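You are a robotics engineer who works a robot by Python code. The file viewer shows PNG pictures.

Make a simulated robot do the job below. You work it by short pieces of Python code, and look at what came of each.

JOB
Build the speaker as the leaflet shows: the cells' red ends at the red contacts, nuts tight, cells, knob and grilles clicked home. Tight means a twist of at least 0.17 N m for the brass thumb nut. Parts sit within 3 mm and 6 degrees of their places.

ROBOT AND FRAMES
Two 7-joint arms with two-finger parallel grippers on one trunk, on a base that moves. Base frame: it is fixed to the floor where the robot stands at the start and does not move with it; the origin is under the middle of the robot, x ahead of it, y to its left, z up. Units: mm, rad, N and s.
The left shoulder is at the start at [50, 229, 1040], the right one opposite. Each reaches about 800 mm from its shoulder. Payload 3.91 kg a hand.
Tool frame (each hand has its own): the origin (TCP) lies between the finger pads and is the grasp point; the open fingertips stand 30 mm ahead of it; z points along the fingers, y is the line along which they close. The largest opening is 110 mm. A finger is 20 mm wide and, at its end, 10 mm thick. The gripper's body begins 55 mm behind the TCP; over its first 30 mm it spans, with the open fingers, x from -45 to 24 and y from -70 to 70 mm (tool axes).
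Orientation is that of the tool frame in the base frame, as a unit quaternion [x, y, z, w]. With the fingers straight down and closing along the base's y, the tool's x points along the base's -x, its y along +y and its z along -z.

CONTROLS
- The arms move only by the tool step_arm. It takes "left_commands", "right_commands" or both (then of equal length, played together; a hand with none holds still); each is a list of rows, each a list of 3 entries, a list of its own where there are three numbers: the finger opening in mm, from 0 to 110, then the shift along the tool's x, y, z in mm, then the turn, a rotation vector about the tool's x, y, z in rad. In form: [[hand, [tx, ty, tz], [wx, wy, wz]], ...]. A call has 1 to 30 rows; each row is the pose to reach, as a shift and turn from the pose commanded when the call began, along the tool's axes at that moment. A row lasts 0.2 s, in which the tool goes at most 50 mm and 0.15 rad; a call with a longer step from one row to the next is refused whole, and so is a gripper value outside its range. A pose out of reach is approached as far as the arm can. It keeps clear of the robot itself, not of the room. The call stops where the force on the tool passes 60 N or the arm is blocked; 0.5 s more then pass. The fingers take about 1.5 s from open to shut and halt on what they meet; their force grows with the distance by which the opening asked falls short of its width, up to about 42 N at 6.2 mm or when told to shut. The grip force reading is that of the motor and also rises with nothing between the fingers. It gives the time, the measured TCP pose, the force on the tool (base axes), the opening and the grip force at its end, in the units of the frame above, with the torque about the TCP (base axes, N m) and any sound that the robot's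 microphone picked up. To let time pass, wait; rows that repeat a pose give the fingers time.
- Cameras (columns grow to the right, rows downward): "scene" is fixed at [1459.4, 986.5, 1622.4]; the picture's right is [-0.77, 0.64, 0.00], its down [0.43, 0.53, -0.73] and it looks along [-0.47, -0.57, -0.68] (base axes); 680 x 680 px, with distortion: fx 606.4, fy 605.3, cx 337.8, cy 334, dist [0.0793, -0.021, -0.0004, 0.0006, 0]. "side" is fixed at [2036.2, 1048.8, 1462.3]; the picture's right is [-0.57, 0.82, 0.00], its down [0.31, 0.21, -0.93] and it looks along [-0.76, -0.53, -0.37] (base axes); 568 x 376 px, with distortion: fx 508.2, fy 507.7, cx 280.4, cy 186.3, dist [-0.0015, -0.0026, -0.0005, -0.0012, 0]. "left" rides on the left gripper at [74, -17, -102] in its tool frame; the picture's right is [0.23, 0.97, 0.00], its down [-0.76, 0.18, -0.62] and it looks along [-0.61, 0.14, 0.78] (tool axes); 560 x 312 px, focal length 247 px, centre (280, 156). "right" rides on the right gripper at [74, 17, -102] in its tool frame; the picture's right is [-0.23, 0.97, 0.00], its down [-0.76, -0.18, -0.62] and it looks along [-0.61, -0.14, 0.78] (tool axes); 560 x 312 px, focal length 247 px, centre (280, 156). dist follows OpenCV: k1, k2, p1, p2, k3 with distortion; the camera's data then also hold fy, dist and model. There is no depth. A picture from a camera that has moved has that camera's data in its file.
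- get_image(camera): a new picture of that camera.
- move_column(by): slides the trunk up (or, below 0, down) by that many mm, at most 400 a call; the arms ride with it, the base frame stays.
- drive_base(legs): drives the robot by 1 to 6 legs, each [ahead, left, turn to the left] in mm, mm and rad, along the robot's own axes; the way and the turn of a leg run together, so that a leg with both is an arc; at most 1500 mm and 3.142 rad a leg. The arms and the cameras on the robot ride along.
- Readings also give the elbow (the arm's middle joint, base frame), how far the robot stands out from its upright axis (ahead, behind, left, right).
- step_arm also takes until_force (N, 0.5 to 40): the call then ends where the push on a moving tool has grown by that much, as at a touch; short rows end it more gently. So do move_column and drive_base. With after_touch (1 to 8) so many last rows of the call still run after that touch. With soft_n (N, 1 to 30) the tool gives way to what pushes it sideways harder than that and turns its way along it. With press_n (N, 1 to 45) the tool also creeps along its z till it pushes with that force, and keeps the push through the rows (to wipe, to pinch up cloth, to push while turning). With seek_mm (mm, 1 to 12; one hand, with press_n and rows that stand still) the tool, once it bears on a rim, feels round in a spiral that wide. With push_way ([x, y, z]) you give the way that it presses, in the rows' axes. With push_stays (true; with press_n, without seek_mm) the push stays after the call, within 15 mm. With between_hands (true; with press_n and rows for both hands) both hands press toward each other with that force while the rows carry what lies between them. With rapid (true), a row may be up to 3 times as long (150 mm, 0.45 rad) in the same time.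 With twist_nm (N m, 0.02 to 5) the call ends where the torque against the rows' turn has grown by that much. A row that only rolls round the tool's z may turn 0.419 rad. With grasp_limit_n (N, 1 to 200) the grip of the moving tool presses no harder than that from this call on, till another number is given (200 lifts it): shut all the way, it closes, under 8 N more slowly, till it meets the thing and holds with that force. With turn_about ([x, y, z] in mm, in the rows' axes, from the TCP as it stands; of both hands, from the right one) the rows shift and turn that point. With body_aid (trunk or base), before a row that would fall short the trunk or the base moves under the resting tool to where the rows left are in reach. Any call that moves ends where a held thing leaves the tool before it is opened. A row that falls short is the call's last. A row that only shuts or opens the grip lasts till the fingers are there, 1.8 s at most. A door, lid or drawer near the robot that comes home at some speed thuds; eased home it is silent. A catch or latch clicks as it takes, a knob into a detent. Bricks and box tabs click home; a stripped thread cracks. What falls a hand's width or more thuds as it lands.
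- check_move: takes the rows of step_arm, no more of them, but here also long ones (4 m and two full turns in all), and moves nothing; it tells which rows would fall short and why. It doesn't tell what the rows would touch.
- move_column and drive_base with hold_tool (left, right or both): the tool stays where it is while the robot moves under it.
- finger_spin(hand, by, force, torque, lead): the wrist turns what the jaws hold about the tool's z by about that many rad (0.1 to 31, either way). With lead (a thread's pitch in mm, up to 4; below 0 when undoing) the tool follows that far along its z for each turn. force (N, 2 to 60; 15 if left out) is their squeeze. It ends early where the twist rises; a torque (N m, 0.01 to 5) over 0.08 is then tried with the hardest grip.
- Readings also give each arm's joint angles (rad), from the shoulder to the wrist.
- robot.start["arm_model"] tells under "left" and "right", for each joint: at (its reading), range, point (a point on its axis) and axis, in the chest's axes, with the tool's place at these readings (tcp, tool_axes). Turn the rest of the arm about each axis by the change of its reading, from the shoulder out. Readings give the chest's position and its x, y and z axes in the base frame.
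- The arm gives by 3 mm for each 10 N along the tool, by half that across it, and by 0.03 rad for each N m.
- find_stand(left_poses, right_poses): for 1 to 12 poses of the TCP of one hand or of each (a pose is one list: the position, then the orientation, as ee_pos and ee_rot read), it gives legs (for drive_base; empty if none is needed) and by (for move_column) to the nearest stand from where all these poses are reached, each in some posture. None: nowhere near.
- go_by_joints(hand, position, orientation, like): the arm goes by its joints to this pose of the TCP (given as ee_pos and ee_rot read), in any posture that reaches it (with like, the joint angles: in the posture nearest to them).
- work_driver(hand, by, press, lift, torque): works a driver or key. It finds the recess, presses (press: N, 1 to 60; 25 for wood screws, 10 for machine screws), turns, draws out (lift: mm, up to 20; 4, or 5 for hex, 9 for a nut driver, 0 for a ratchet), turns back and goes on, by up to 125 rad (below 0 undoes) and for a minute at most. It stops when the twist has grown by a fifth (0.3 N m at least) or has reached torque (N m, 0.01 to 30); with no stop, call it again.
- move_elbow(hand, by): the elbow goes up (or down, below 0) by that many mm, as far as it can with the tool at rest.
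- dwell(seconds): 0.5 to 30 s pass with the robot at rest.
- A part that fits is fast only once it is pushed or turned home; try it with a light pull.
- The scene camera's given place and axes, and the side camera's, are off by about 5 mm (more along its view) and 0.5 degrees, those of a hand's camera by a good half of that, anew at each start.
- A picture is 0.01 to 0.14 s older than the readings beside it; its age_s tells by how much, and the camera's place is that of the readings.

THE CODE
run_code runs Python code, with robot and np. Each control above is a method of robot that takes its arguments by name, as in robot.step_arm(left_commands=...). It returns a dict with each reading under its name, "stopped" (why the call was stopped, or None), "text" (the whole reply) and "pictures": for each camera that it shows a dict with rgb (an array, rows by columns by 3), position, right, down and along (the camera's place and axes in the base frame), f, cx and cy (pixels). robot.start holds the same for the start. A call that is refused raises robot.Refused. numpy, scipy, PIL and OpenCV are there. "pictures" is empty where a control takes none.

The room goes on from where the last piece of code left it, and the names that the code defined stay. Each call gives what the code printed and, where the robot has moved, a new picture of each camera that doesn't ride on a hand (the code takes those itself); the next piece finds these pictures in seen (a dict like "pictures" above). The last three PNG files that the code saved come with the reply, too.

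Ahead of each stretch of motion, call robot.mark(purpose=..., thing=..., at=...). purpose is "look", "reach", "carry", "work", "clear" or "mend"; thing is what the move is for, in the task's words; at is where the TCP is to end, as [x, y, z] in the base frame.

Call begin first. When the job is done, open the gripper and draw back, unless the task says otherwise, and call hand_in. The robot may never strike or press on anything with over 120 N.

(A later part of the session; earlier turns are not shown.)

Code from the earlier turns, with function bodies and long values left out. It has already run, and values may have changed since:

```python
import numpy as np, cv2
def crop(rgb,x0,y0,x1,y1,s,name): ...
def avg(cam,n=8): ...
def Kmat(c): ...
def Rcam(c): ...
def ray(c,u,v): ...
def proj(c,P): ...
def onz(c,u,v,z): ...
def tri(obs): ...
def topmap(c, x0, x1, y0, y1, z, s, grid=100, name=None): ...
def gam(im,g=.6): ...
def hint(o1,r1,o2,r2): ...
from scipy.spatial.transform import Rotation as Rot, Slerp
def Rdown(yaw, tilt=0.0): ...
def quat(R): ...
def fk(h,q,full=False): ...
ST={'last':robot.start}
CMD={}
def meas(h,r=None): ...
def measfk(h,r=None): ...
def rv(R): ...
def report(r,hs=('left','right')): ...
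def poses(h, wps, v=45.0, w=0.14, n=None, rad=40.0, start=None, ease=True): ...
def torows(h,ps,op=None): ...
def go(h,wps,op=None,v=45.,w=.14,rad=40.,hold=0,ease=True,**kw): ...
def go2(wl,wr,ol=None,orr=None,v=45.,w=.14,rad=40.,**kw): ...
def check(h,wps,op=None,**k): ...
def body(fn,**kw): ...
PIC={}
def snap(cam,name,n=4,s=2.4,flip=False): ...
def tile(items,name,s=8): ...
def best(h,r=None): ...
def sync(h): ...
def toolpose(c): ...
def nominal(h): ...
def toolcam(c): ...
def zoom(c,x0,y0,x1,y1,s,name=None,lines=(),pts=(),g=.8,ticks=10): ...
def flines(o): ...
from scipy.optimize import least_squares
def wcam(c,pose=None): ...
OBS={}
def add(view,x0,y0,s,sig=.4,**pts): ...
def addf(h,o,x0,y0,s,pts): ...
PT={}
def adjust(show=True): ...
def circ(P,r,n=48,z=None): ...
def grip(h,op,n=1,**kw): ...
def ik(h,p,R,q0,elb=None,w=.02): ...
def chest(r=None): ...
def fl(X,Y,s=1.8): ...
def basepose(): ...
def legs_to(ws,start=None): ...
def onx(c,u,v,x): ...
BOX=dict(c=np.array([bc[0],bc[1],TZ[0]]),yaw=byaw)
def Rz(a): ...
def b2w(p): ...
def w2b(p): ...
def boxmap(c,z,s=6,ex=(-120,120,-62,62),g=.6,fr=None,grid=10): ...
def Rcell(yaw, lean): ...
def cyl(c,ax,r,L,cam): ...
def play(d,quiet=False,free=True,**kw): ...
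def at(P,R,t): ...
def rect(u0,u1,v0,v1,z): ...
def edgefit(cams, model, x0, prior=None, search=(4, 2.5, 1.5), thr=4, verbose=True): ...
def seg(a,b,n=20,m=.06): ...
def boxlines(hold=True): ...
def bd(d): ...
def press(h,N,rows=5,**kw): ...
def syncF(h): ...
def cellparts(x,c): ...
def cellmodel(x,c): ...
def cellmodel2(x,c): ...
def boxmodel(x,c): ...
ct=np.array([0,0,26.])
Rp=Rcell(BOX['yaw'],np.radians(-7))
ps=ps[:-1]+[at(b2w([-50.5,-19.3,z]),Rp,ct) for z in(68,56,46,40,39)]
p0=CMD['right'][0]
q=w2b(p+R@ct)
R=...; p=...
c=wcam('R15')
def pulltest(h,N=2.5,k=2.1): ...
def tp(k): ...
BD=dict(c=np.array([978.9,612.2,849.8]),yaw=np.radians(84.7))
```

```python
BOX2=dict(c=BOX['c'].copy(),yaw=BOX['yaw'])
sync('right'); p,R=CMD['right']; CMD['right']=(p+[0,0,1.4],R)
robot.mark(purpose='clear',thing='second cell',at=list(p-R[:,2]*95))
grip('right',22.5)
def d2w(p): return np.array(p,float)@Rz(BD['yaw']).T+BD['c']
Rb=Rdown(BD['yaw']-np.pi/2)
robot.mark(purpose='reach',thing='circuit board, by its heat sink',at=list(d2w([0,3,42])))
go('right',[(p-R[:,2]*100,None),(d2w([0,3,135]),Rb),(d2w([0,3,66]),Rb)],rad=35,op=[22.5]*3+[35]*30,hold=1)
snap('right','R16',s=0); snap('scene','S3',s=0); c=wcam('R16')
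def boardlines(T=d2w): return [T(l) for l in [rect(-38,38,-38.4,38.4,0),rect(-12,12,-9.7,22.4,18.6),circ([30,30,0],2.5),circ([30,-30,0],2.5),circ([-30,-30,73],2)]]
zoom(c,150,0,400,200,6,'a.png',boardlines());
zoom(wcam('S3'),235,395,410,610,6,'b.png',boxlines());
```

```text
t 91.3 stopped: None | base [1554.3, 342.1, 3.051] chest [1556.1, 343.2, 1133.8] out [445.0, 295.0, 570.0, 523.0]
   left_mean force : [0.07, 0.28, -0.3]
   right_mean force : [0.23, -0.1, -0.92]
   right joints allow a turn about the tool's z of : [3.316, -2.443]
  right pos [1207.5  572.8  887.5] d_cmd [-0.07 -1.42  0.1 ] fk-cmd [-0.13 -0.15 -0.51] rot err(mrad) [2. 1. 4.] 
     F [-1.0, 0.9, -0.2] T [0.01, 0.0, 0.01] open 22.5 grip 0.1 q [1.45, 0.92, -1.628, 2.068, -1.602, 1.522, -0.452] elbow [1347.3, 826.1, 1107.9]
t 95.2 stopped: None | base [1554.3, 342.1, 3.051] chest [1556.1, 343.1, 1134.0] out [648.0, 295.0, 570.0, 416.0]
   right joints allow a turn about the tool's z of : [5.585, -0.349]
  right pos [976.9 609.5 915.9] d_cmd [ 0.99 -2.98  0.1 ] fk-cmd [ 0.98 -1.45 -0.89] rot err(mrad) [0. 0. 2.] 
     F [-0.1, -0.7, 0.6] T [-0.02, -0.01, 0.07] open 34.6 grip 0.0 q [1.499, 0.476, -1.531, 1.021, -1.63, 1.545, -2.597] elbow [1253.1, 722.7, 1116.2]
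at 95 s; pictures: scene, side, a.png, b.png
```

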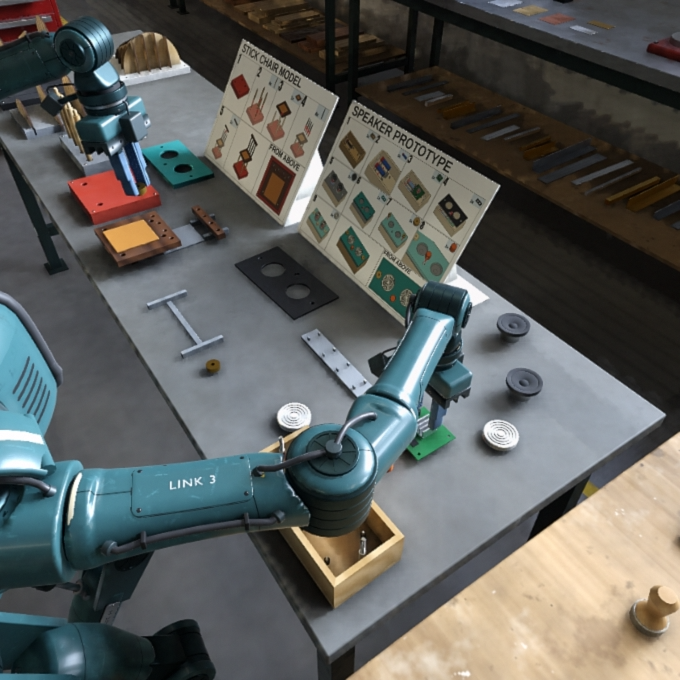

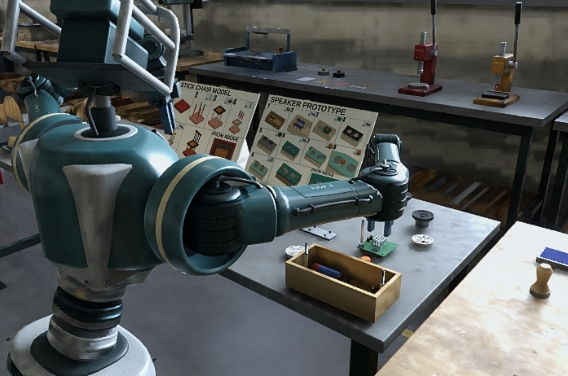

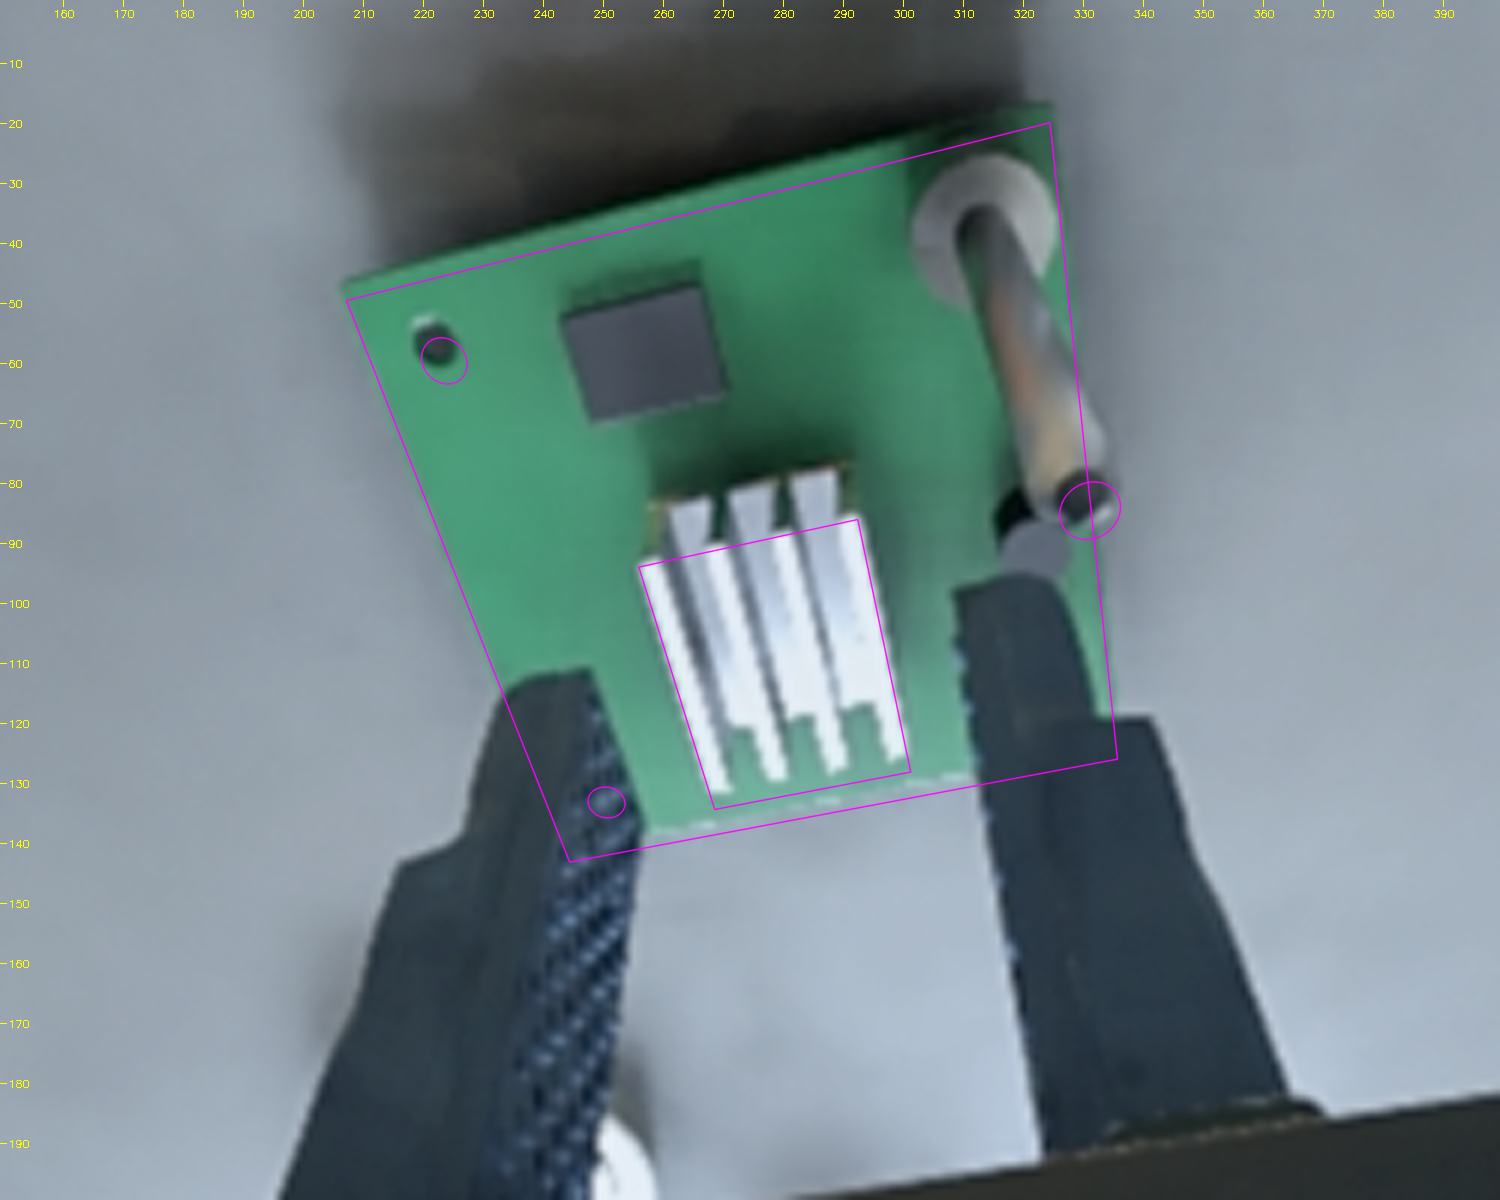

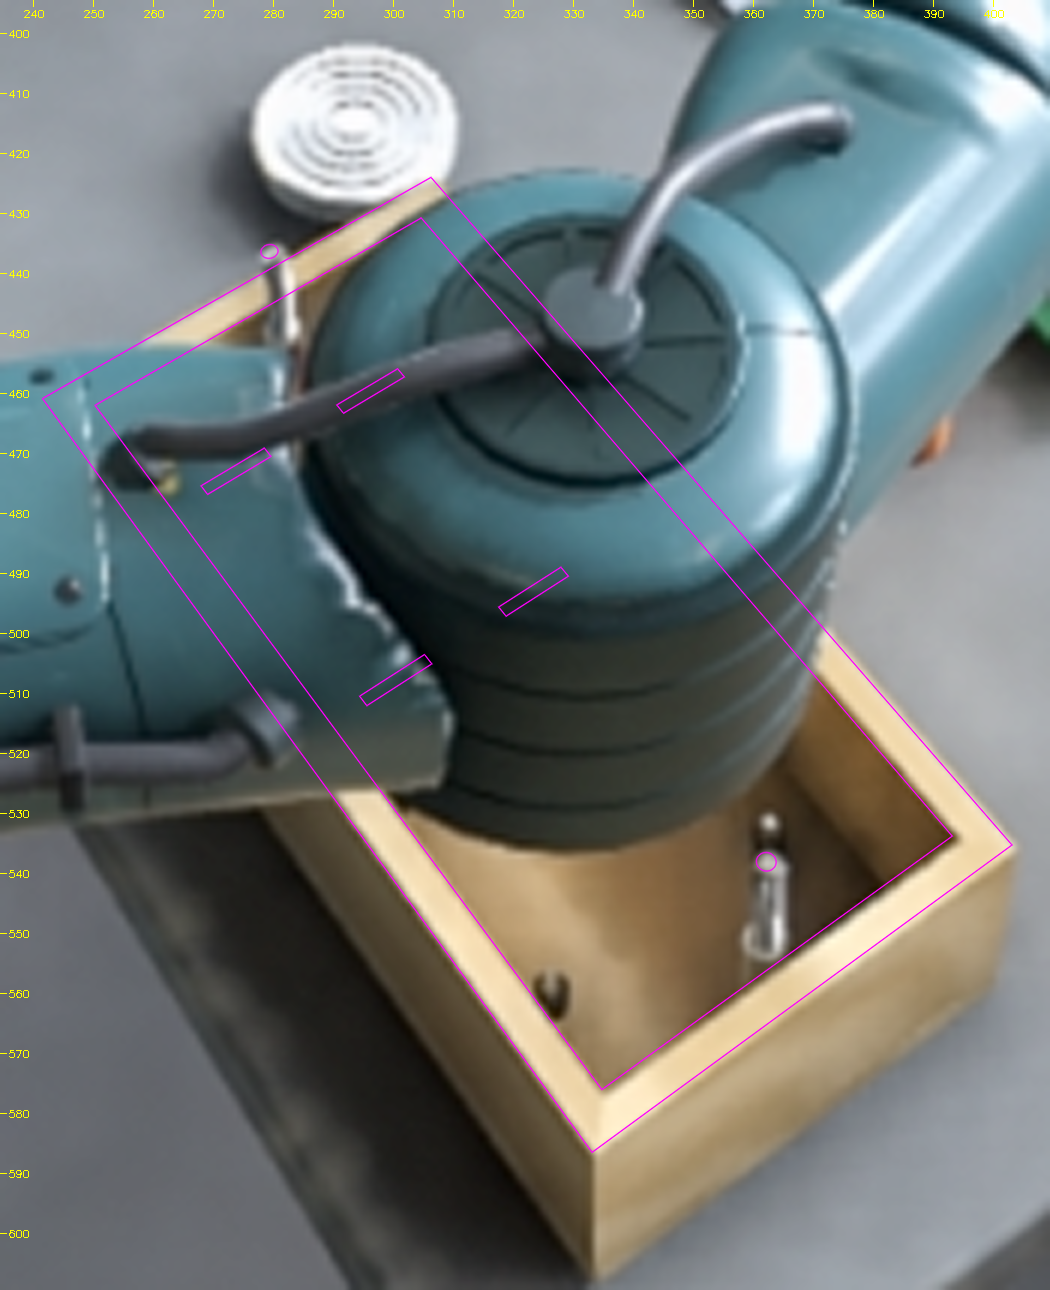

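```python
add('R16',150,0,6,bh1=(437,344),bc1=(341,288),bc3=(1052,107),hs1=(650,558),hs2=(722,792),shaft=(1087,497),cpa=(1036,552),hs3=(850,515))
adjust(show=['bh1','bh2','bc1','bc2','bc3','hs1','hs2','hs3','shaft','cpa','stud1','rb1','knob'])
mod={'bh1':[30,-30],'bh2':[30,30],'bc1':[38,-38],'bc2':[38,38],'bc3':[-38,-38],'shaft':[-30,-30]}
s=least_squares(lambda x:np.concatenate([(Rz(x[2])[:2,:2]@mod[k]+x[:2]-PT[k][:2]) for k in mod]),[979,612,1.48]); print(s.x,s.fun)
BD=dict(c=np.array([s.x[0],s.x[1],np.mean([PT[k][2] for k in['bh1','bc1','bc3','bc2']])]),yaw=s.x[2]); print(BD)
for k in['cpa','hs1','hs2','hs3','shaft']: print(k,(PT[k]-BD['c'])@Rz(BD['yaw']))
Rb=Rdown(BD['yaw']-np.pi/2)
go('right',[(d2w([0.3,3,41.8]),Rb)],v=10,op=31,hold=1)
p,R=best('right'); print('board in tool',R.T@(BD['c']-p))
grip('right',0,grasp_limit_n=25)
snap('right','R17',s=0); c=wcam('R17')
zoom(c,150,0,400,200,6,'a.png',boardlines());
```

```text
cost 42.65488448945132 table z 840.2765044733559 0.9598763551670727 pad 0.9750492940920705
[[-0.38 -0.01  1.54 -0.93  1.37 -0.16]
 [ 0.61  0.43  0.22 -2.42  1.45 -0.34]
 [ 0.2  -0.42 -0.14 -1.02  0.4   0.35]
 [ 0.07  0.13  0.21  0.26  0.39  0.34]]
L1 rms 0.24 []
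R0 rms 0.23 []
SC rms 0.20 []
SD rms 0.38 []
L2 rms 0.42 []
L0 rms 0.19 []
R5 rms 0.48 []
L9 rms 0.09 []
R7 rms 0.16 []
R16 rms 0.26 []
shaft [1007.05  579.64  923.71] [0.79 0.48 1.4 ]
bh1 [1012.75  639.39  850.09] [0.55 0.46 0.9 ]
bh2 [952.42 644.92 850.21] [0.8  0.53 0.99]
knob [1060.7   617.22  854.39] [0.57 0.53 0.95]
rb1 [1176.56  537.73  867.31] [0.49 0.53 1.26]
stud1 [1186.26  528.24  928.69] [0.49 0.53 1.13]
bc1 [1021.32  646.71  849.4 ] [0.54 0.49 0.93]
bc2 [944.75 653.47 849.54] [0.85 0.56 1.03]
bc3 [1014.36  570.66  849.3 ] [0.52 0.42 0.95]
hs1 [989.72 622.04 868.34] [0.65 0.46 0.98]
hs2 [958.46 624.96 867.7 ] [0.78 0.46 1.  ]
cpa [973.2  581.96 860.36] [0.7  0.43 1.02]
hs3 [987.5  600.5  867.83] [0.65 0.43 1.  ]
[979.81 612.18   1.48] [-0.39  0.    0.18 -0.18 -0.28 -0.06  0.59 -0.05 -0.08  0.29 -0.02 -0.01]
{'c': array([979.81, 612.18, 849.58]), 'yaw': np.float64(1.4816467844631738)}
cpa [-30.7    3.9   10.77]
hs1 [10.7  -8.99 18.76]
hs2 [10.82 22.41 18.12]
hs3 [-10.95  -8.7   18.25]
shaft [-29.99 -30.02  74.12]
t 96.3 stopped: None | base [1554.3, 342.1, 3.051] chest [1556.7, 342.9, 1135.8] out [648.0, 295.0, 570.0, 413.0]
   right joints allow a turn about the tool's z of : [5.585, -0.349]
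  right pos [976.3 610.4 893.4] d_cmd [-0.55 -2.35  2.02] fk-cmd [-0.72 -0.85  2.2 ] rot err(mrad) [ 0.  2. -1.] 
     F [-0.2, 1.4, 3.6] T [-0.09, 0.0, -0.03] open 30.4 grip 0.1 q [1.461, 0.469, -1.539, 1.0, -1.642, 1.501, -2.609] elbow [1255.2, 723.6, 1105.2]
board in tool [ 3.56 -1.4  43.9 ]
t 97.2 stopped: None | base [1554.3, 342.1, 3.051] chest [1556.2, 343.0, 1135.7] out [648.0, 295.0, 570.0, 413.0]
   left_mean force : [0.16, 0.09, -0.07]
   right_mean force : [0.2, 0.1, 1.03]
   right joints allow a turn about the tool's z of : [5.585, -0.349]
  right pos [976.3 610.7 891.7] d_cmd [-0.08 -0.87 -1.24] fk-cmd [-0.29 -0.45 -0.89] rot err(mrad) [-3.  1.  6.] 
     F [0.2, -1.3, 0.2] T [-0.02, 0.01, -0.02] open 23.1 grip 24.6 q [1.459, 0.469, -1.539, 1.002, -1.642, 1.499, -2.613] elbow [1255.2, 723.6, 1105.2]
at 97 s; pictures: scene, side, a.png
```

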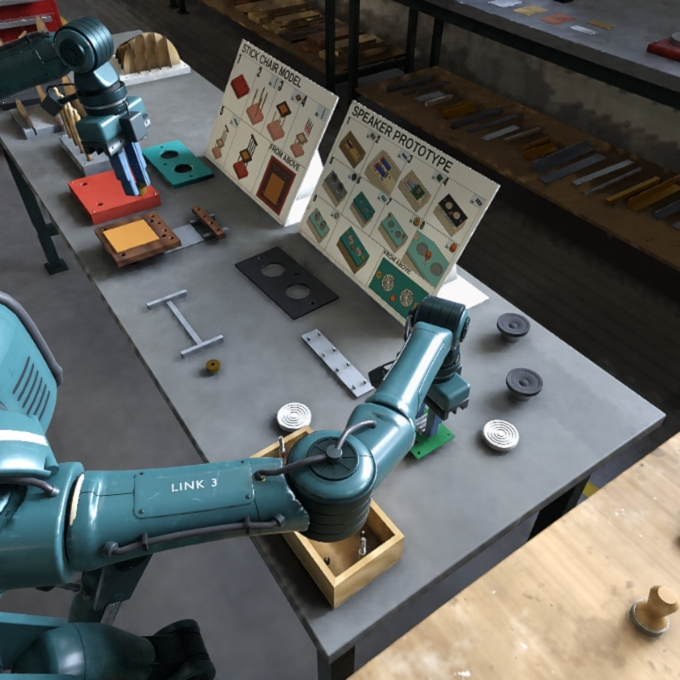

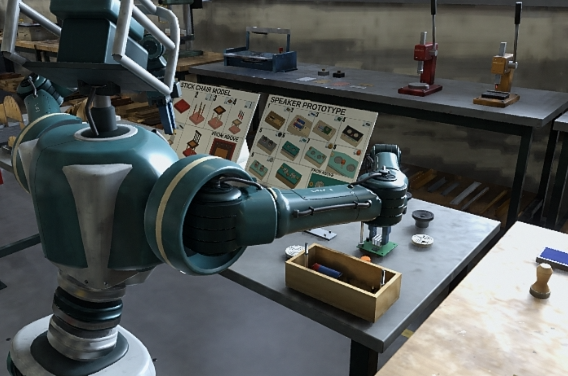

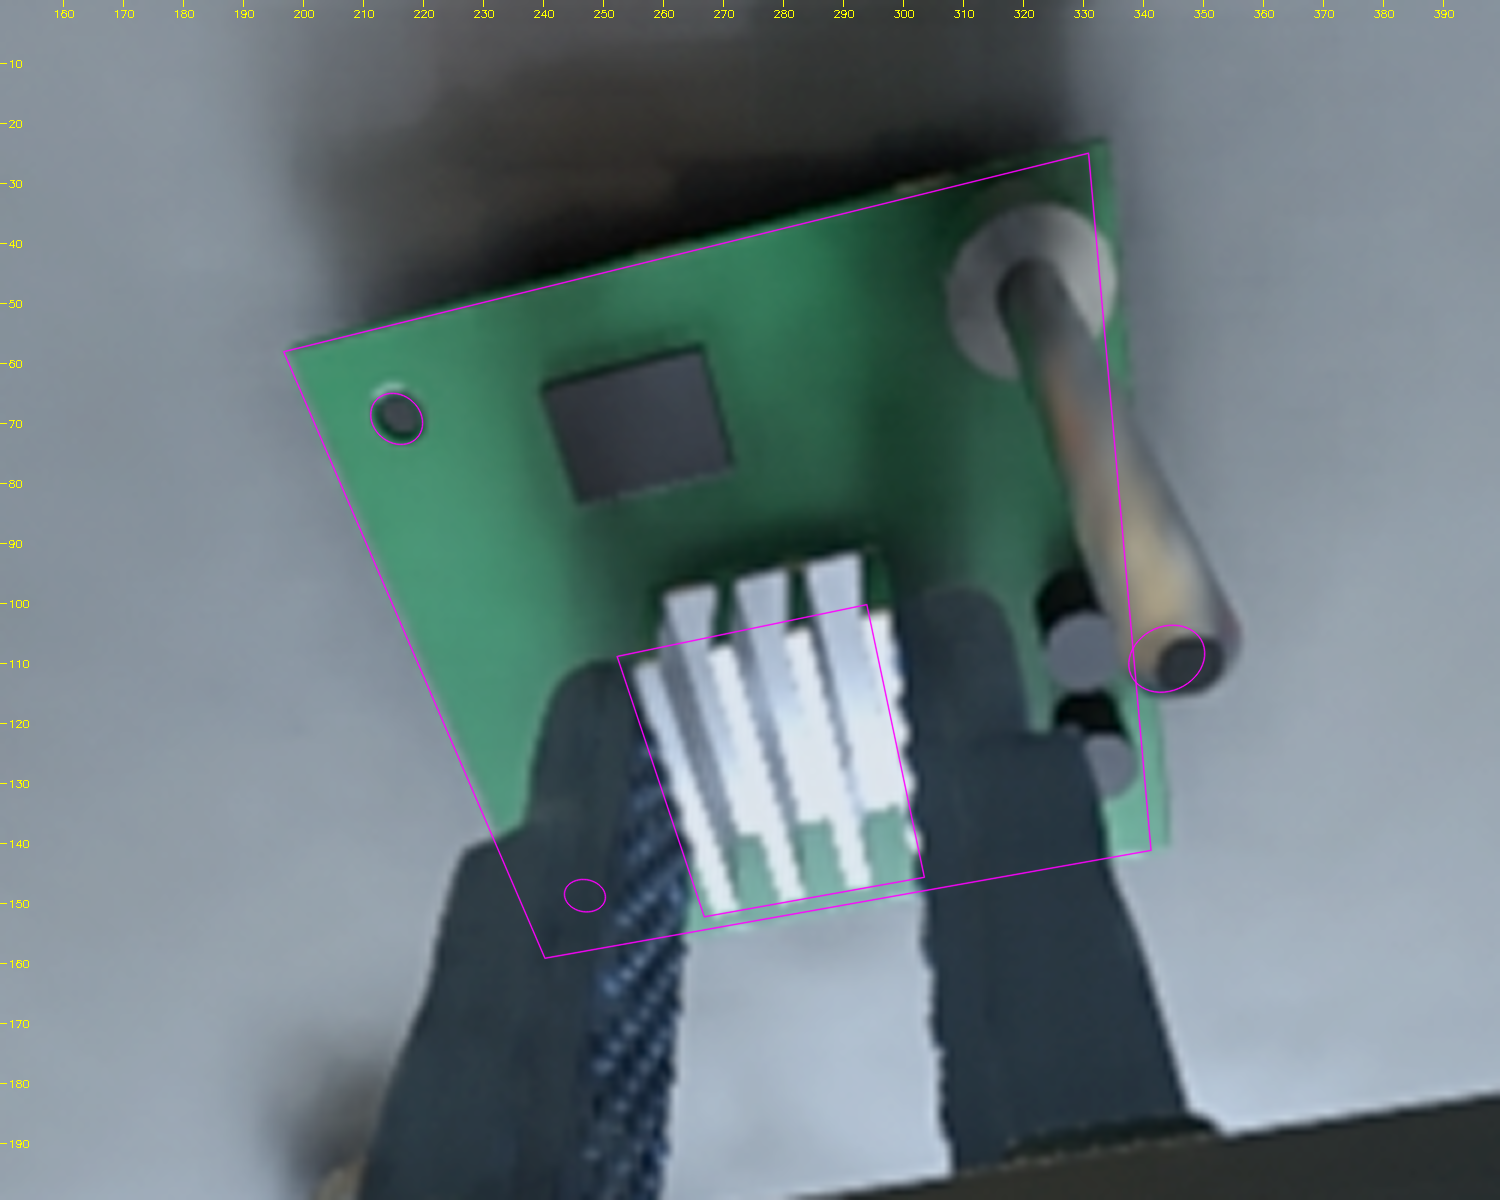

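```python
BOX0=dict(c=np.array([1191.51+.3,622.71,840.5]),yaw=1.5115)
def incam(c,B):
    d=dict(c); Rr=Rz(B['yaw']); d.update(position=(np.array(c['position'])-B['c'])@Rr,right=c['right']@Rr,down=c['down']@Rr,along=c['along']@Rr); return d
s0=incam(wcam('SC'),BOX0); r15=incam(wcam('R15'),BOX2); r14=incam(wcam('R14'),BOX2)
z=lambda x0,y0,s,X,Y:(x0+X/s-.5,y0+Y/s-.5)
print(tri([(s0,*z(235,395,6,399,771)),(r15,*z(200,20,6,502,932))]),tri([(s0,*z(235,395,6,611,637)),(r15,*z(200,20,6,1008,892)),(r14,*z(180,0,5,905,760))]))
for zz in(14,17,20): print(onz(s0,*z(235,395,6,549,968),zz),onz(s0,*z(235,395,6,768,817),zz))
bt=np.array([3.5,0,42.]); Rp=Rdown(BOX['yaw']-np.pi/2)
robot.mark(purpose='carry',thing='circuit board onto its pins in the box',at=list(at(b2w([31,0,16]),Rp,bt)[0]))
p=CMD['right'][0]
go('right',[(p+[0,0,85],None),at(b2w([31,0,95]),Rp,bt),at(b2w([31,0,66]),Rp,bt)],rad=25,hold=1,v=40)
snap('right','R18',s=0); c=wcam('R18'); p,R=best('right'); print(w2b(p+R@bt))
zoom(c,60,0,560,230,3,'a.png',boxlines(),g=.7);
```

```text
(array([ -1.5, -30.2,  13.7]), [0.0, 0.0]) (array([-0.7, 29.5, 13.4]), [0.1, 0.2, 0.1])
[ 57.18 -29.73  14.  ] [57.51 31.06 14.  ]
[ 58.43 -30.58  17.  ] [58.75 29.97 17.  ]
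[ 59.68 -31.43  20.  ] [60.   28.89 20.  ]
t 99.6 stopped: None | base [1554.3, 342.1, 3.051] chest [1555.3, 342.2, 1133.7] out [445.0, 295.0, 570.0, 568.0]
   right joints allow a turn about the tool's z of : [5.236, -0.698]
  right pos [1191.   655.4  948.1] d_cmd [-0.85  0.58 -0.7 ] fk-cmd [-1.21  0.81 -0.  ] rot err(mrad) [-0. -2.  5.] 
     F [0.2, -1.0, -1.0] T [0.0, 0.0, -0.03] open 23.1 grip 24.1 q [1.534, 1.159, -1.51, 2.073, -1.569, 1.602, -2.262] elbow [1409.7, 863.2, 1130.0]
[31.63  0.99 65.65]
at 100 s; pictures: scene, side, a.png
```

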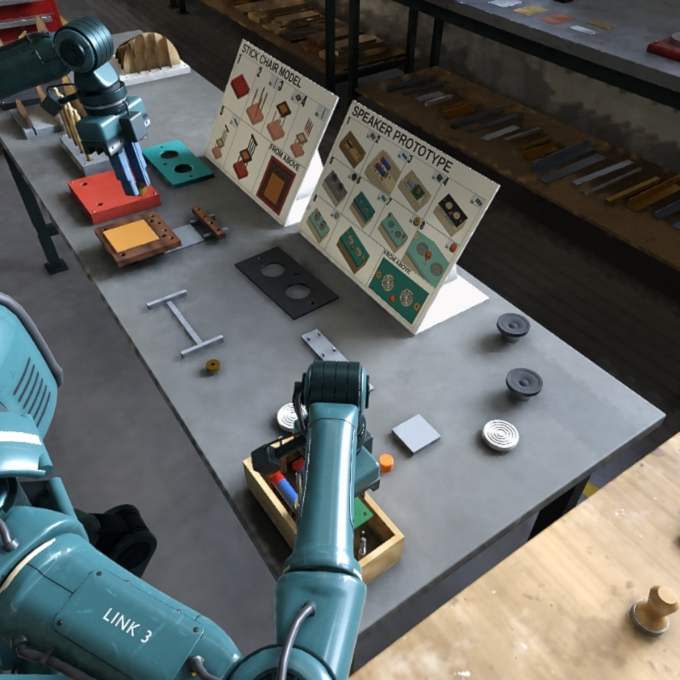

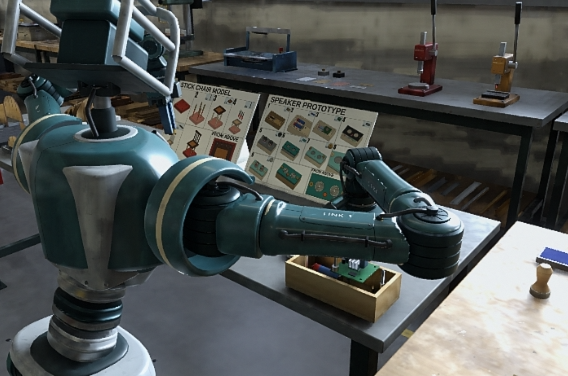

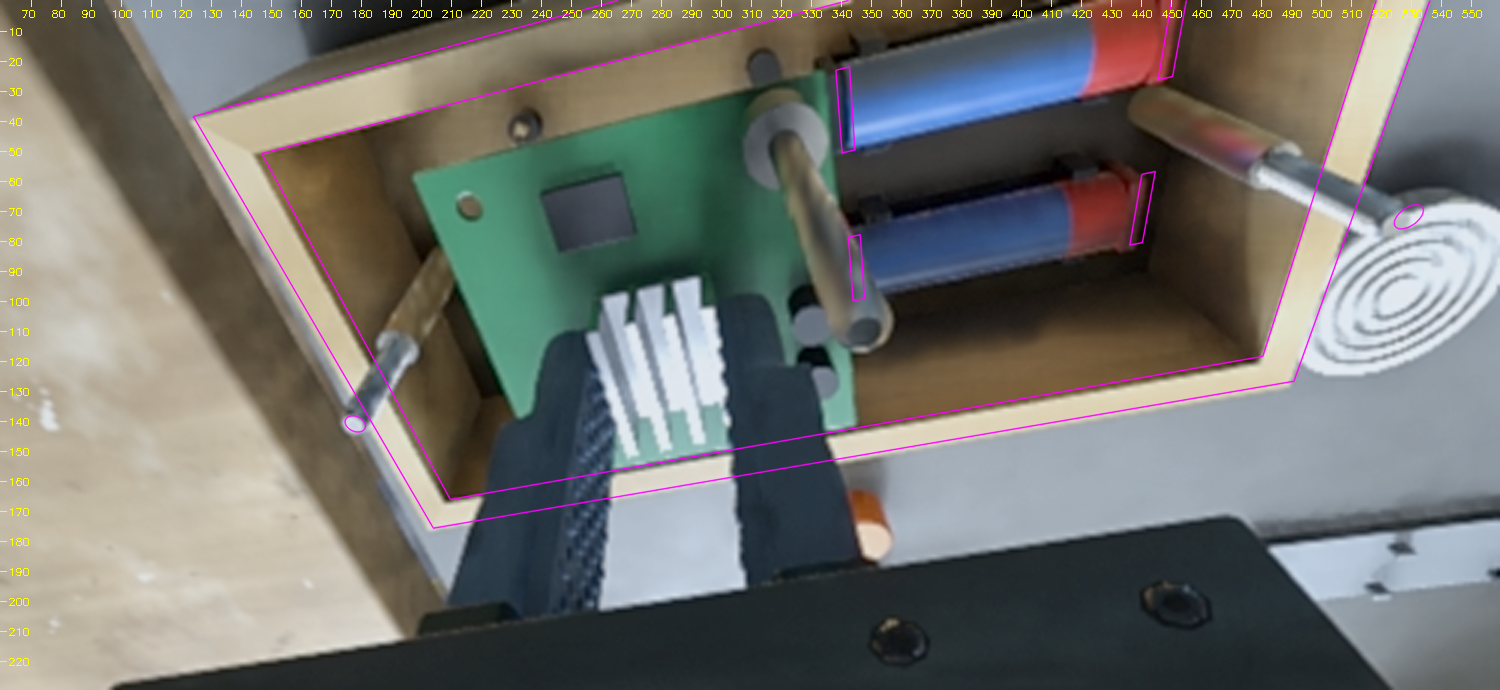

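```python
def boxmodelR(x,c):
    T=lambda P:np.array(P,float)@Rz(x[2]/100).T+[x[0],x[1],x[3]]
    a,b,z=110.3,55.3,58
    return [T(seg([20,9-b,z],[a-9,9-b,z],20)),T(seg([a-9,9-b,z],[a-9,0,z],12)),T(seg([a,-b,z],[a,0,z],12)),T(seg([-40,b-9,z],[9-a,b-9,z],20)),T(seg([-45,b,z],[-a,b,z],20)),T(seg([9-a,-25,z],[9-a,0,z],8)),T(seg([9-a,15,z],[9-a,b-9,z],10))]
c=wcam('R18'); x0=np.array([*BOX['c'][:2],BOX['yaw']*100,840.5]); print(x0)
xb=edgefit([c],boxmodelR,x0,prior=[9,9,9,.3])
BOX['c']=xb[[0,1,3]].copy(); BOX['yaw']=xb[2]/100
def bT(x): return lambda P:(np.array(P,float)@np.array([[0,-1,0],[-1,0,0],[0,0,-1.]]).T)@Rot.from_rotvec(x[3:6]/100).as_matrix().T+x[:3]
def boardmodel(x,c):
    T=bT(x); return [T(seg([38,-38,0],[38,20,0])),T(seg([38,-38,-1.6],[-20,-38,-1.6])),T(circ([30,-30,0],2.4,16)),T(seg([-38,26,0],[-38,38,0],6)),T(seg([-10,38,0],[15,38,0],10)),T(circ([-30,-30,74],1.5,16))]
tc=toolcam(PIC['R18']); xt=edgefit([tc],boardmodel,[3.7,0,42.2,0,0,0],prior=[5,5,.5,.3,.3,2],search=(2.5,1.5,1))
zoom(tc,180,10,370,170,7,'a.png',boardmodel(xt,tc));
zoom(c,60,0,560,230,3,'b.png',boxlines()+[b2w(circ([u,-30,13.5],3.5)) for u in(0,60)],g=.7);
zoom(c,195,10,345,85,10,'c.png');
p,R=best('right')
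for q in([30,-30,0],[30,30,0],[-30,-30,74]): print(w2b(p+R@bT(xt)(q)))
```

```text
[1193.57  623.67  151.37  840.5 ]
edgefit [1193.6   624.6   150.82  842.17] n [100] med 0.27
edgefit [ 4.88 -0.31 39.12 -0.2  -0.32 -0.5 ] n [84] med 0.13
[ 61.44 -29.81  67.05]
[60.59 30.18 67.13]
[  1.63 -30.76 141.2 ]
at 100 s; pictures: a.png, b.png, c.png
```

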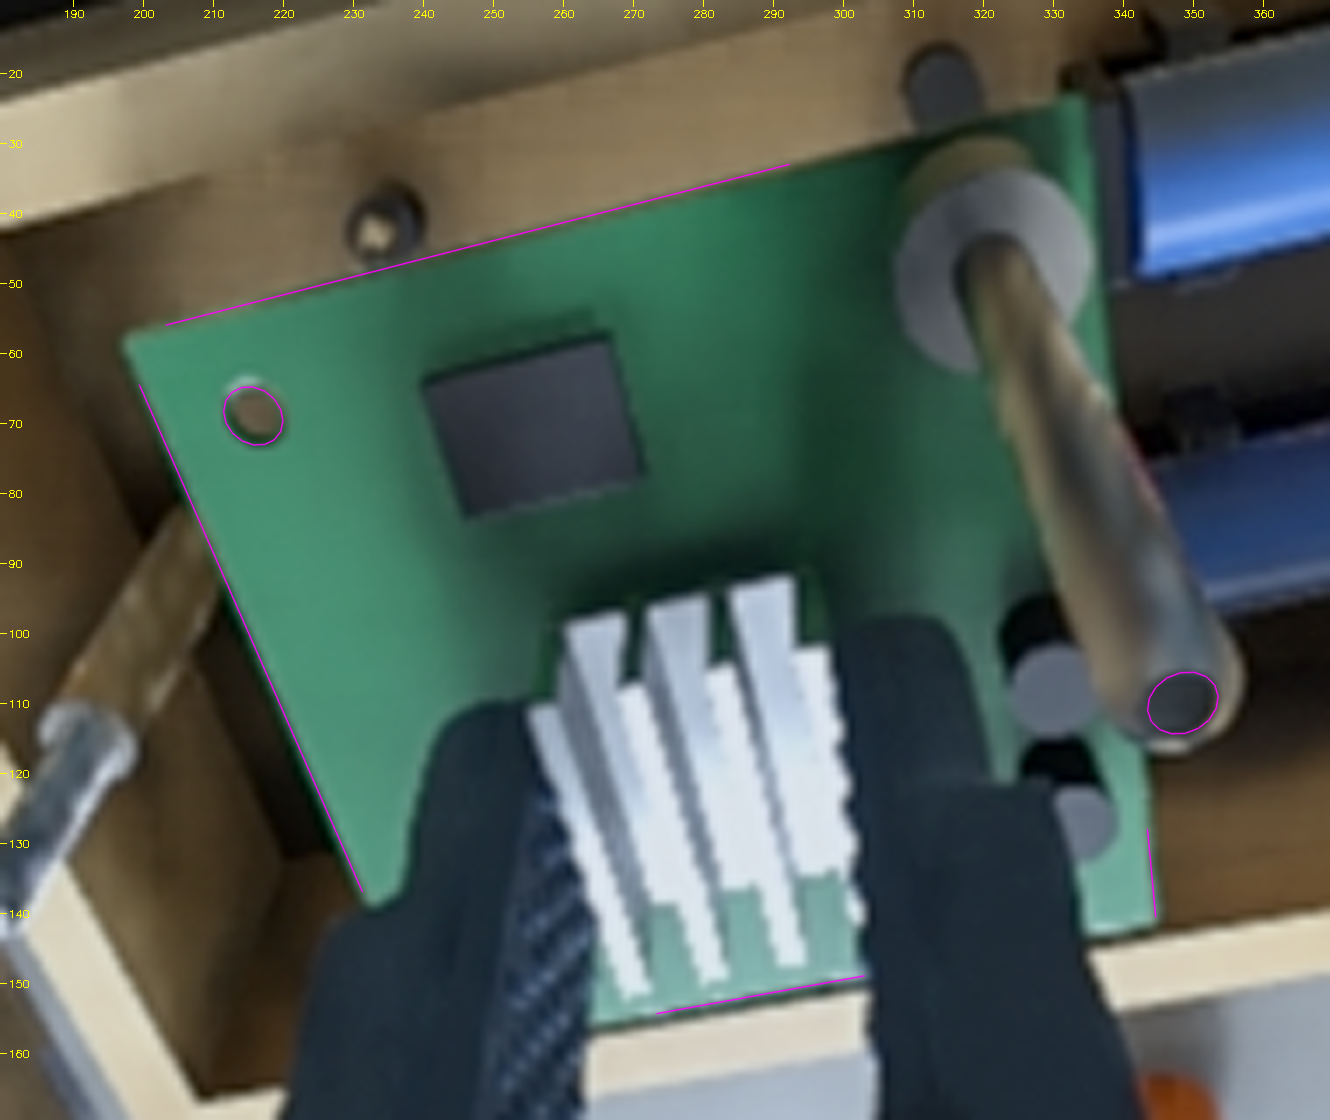

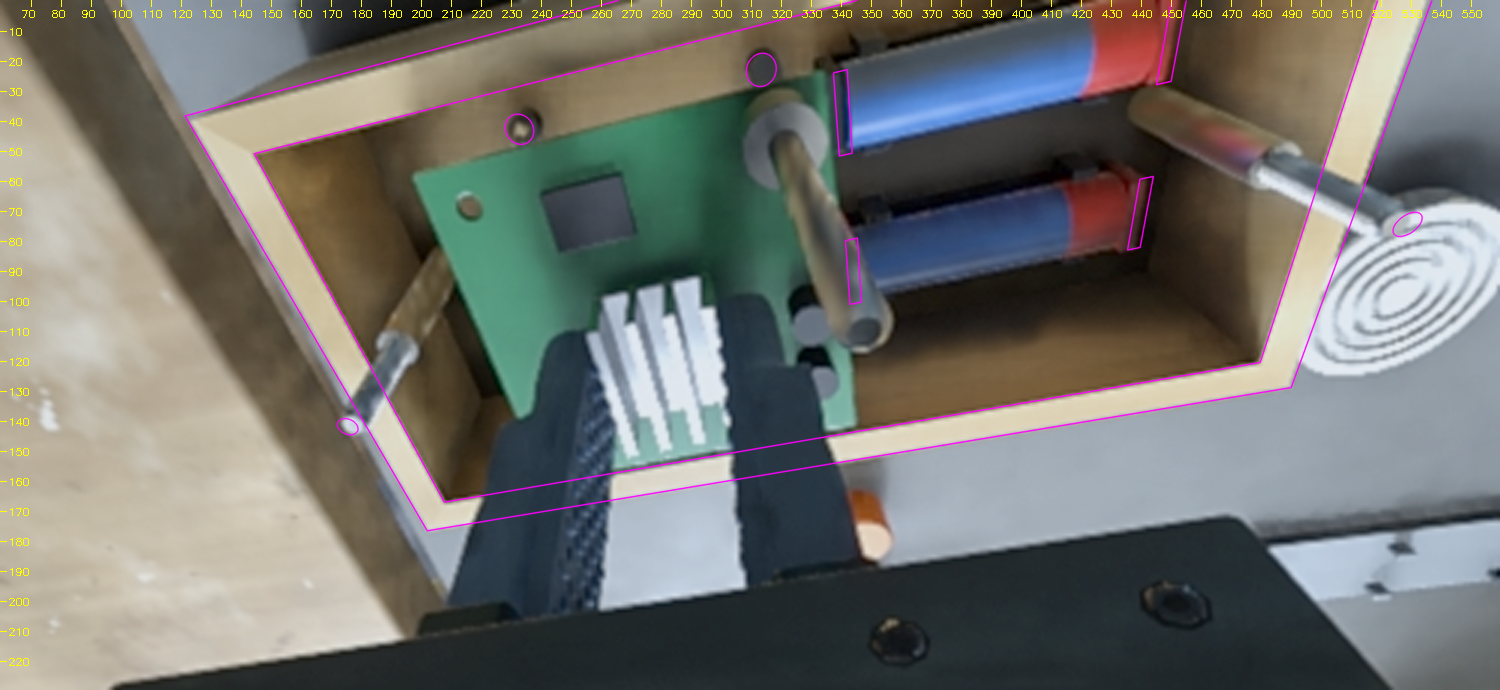

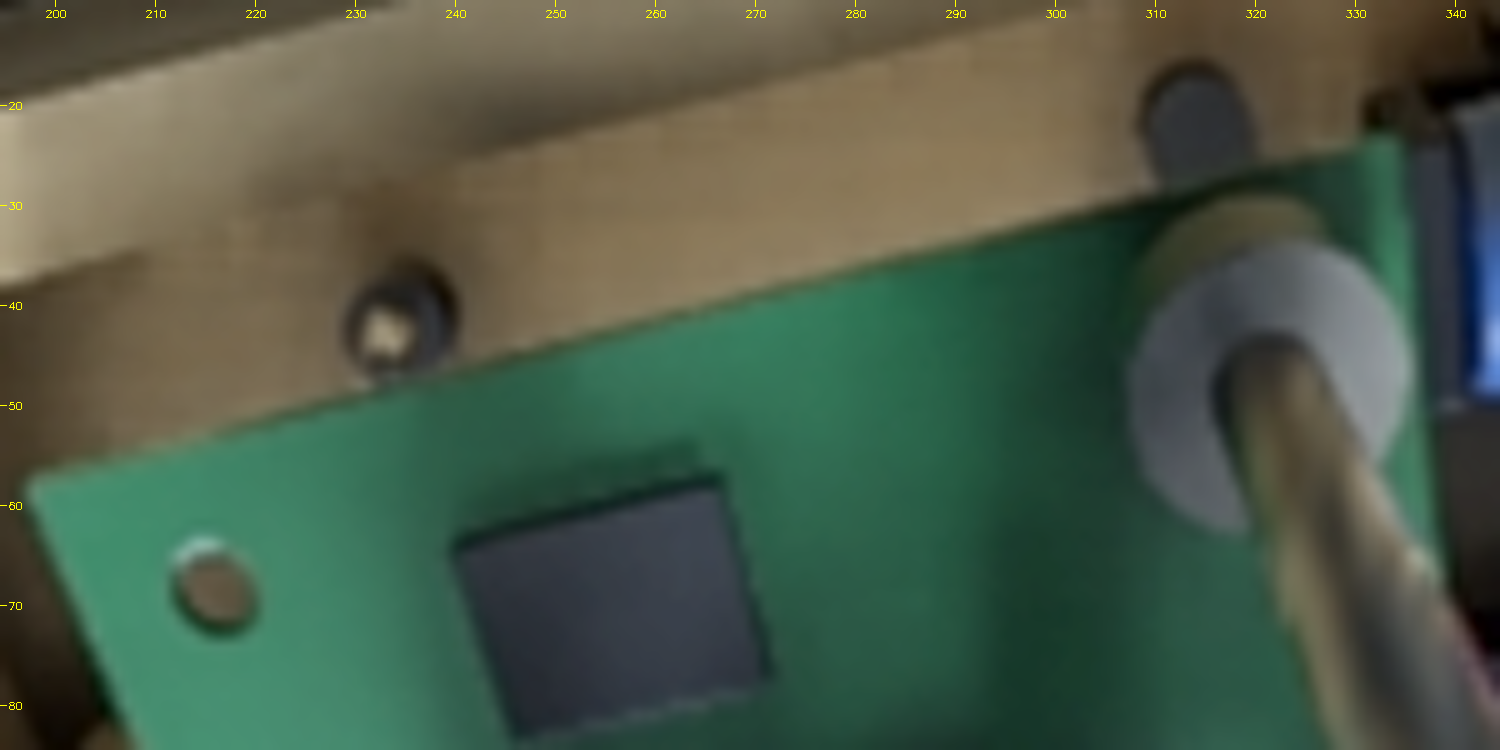

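```python
xt=edgefit([tc],lambda x,c:boardmodel(x,c)[:5],[4.2,0,40.5,0,0,0],prior=[5,5,.1,.1,.1,2],search=(2.5,1.5,1))
p,R=best('right'); h1=w2b(p+R@bT(xt)([30,-30,0])); h2=w2b(p+R@bT(xt)([30,30,0])); print(h1,h2)
dy=np.arctan2(h2[0]-h1[0],h2[1]-h1[1]); print(np.degrees(dy))
Rp=Rz(dy)@Rdown(np.arctan2(R[1,0],R[0,0])); hm=bT(xt)([30,0,0])
go('right',[at(b2w([59.6,-.2,25]),Rp,hm)],v=14,hold=1)
snap('right','R19',s=0); c=wcam('R19'); p,R=best('right')
print(w2b(p+R@bT(xt)([30,-30,0])),w2b(p+R@bT(xt)([30,30,0])))
zoom(c,60,0,560,230,3,'b.png',boxlines()+[b2w(circ([u,-30,13.5],3.5)) for u in(0,60)],g=.7);
zoom(c,190,45,250,95,16,'c.png',pts=[b2w([59.6,-30.2,z]) for z in(13.5,19)],g=.6);
```

```text
edgefit [ 4.59 -0.58 40.47  0.   -0.01 -1.02] n [68] med 0.33
[ 61.87 -29.36  65.86] [60.7  30.63 65.75]
-1.1095885626246087
t 101.1 stopped: None | base [1554.3, 342.1, 3.051] chest [1555.3, 342.2, 1133.6] out [445.0, 295.0, 570.0, 567.0]
   right joints allow a turn about the tool's z of : [5.236, -0.698]
  right pos [1191.6  655.2  906.2] d_cmd [ 0.57  1.32 -1.44] fk-cmd [-0.11  1.35 -1.07] rot err(mrad) [-0. -4.  5.] 
     F [0.6, -0.5, -0.1] T [0.01, 0.01, -0.04] open 23.1 grip 24.1 q [1.447, 1.154, -1.552, 2.065, -1.656, 1.513, -2.246] elbow [1406.7, 863.6, 1116.5]
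[ 61.03 -30.41  23.86] [60.85 29.58 23.63]
at 101 s; pictures: scene, side, b.png, c.png
```

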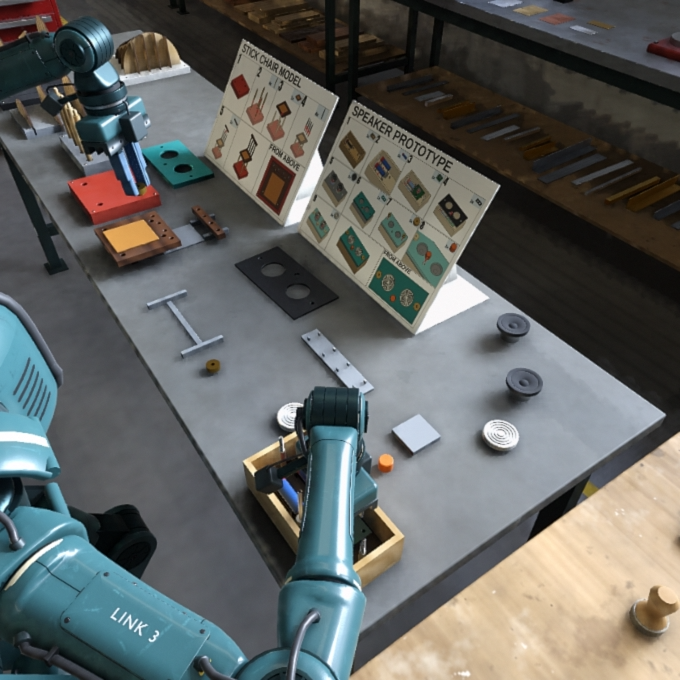

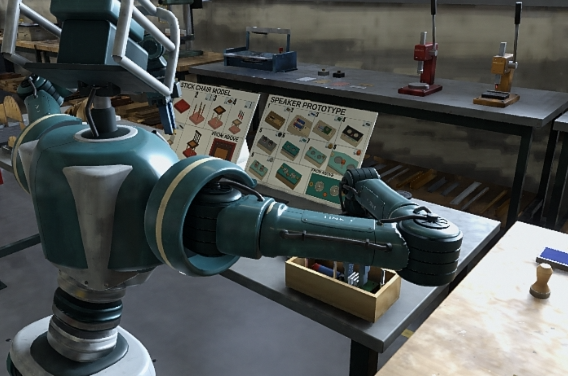

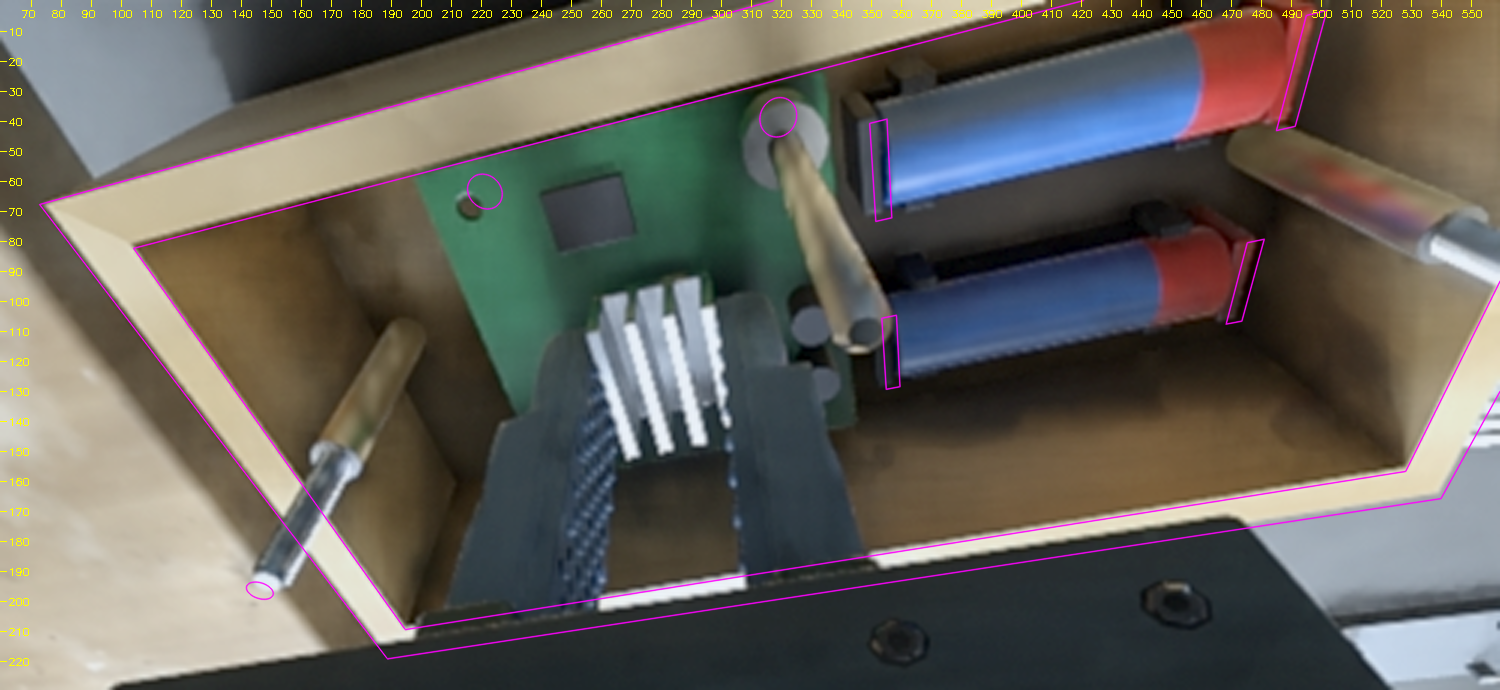

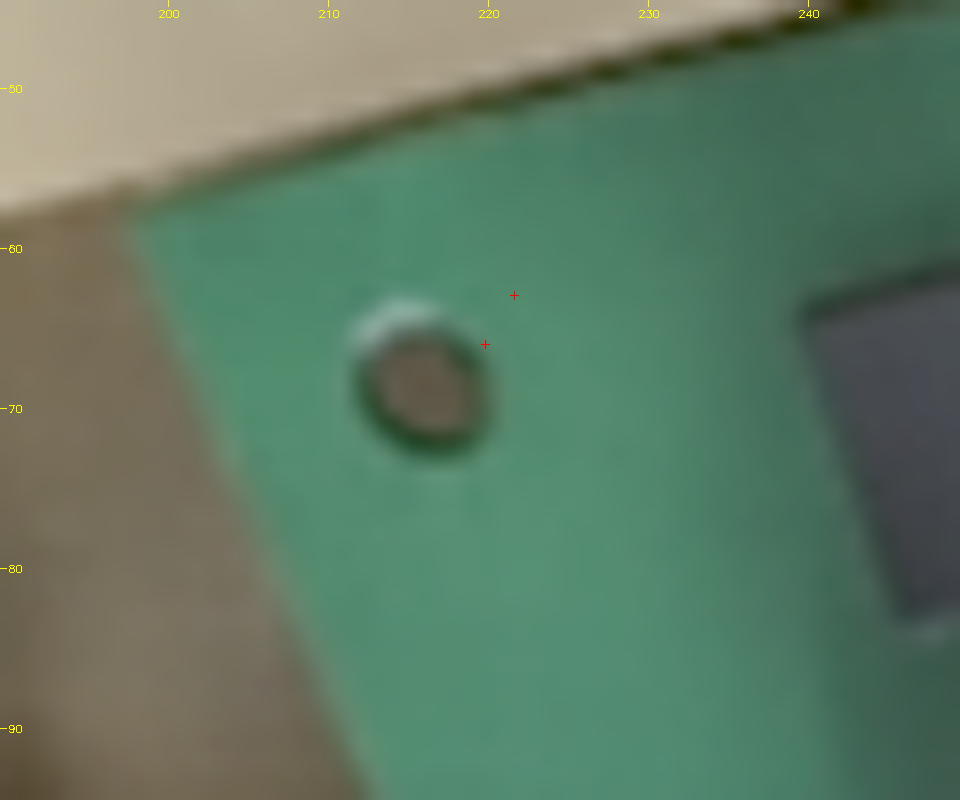

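```python
p0=CMD['right'][0]
r=go('right',[(p0+bd([-1.2,0.1,-2]),None),(p0+bd([-1.2,0.1,-13]),None)],v=2,rad=1,ease=False,until_force=2.5)
snap('right','R20',s=0); c=wcam('R20'); p,R=best('right')
print(w2b(p+R@bT(xt)([30,-30,0])),w2b(p+R@bT(xt)([30,30,0])))
zoom(c,60,0,560,230,3,'b.png',boxlines(),g=.7);
zoom(c,190,45,250,95,16,'c.png',pts=[b2w([59.6,-30.2,z]) for z in(13.5,19)],g=.6);
```

```text
t 103.2 stopped: stopped in row 7 (right hand): the force on the tool changed by as much as was asked; the commanded pose now lies on the row's line, as far along as the tool got | base [1554.3, 342.1, 3.051] chest [1555.4, 342.2, 1133.6] out [445.0, 295.0, 570.0, 565.0]
   right joints allow a turn about the tool's z of : [5.236, -0.698]
   stopped in row 7 (right hand) : the force on the tool changed by as much as was asked; the commanded pose now lies on the row's line, as far along as the tool got
  right pos [1189.8  655.1  897.6] d_cmd [-1.16  1.78  3.56] fk-cmd [-1.8   0.91  3.41] rot err(mrad) [-2. -0.  3.] 
     F [0.4, 0.0, 0.0] T [-0.03, 0.03, 0.03] open 23.1 grip 24.6 q [1.428, 1.145, -1.56, 2.056, -1.677, 1.494, -2.244] elbow [1406.6, 860.9, 1110.0]
[ 60.35 -28.6   14.92] [60.17 31.4  14.8 ]
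at 103 s; pictures: scene, side, b.png, c.png
```

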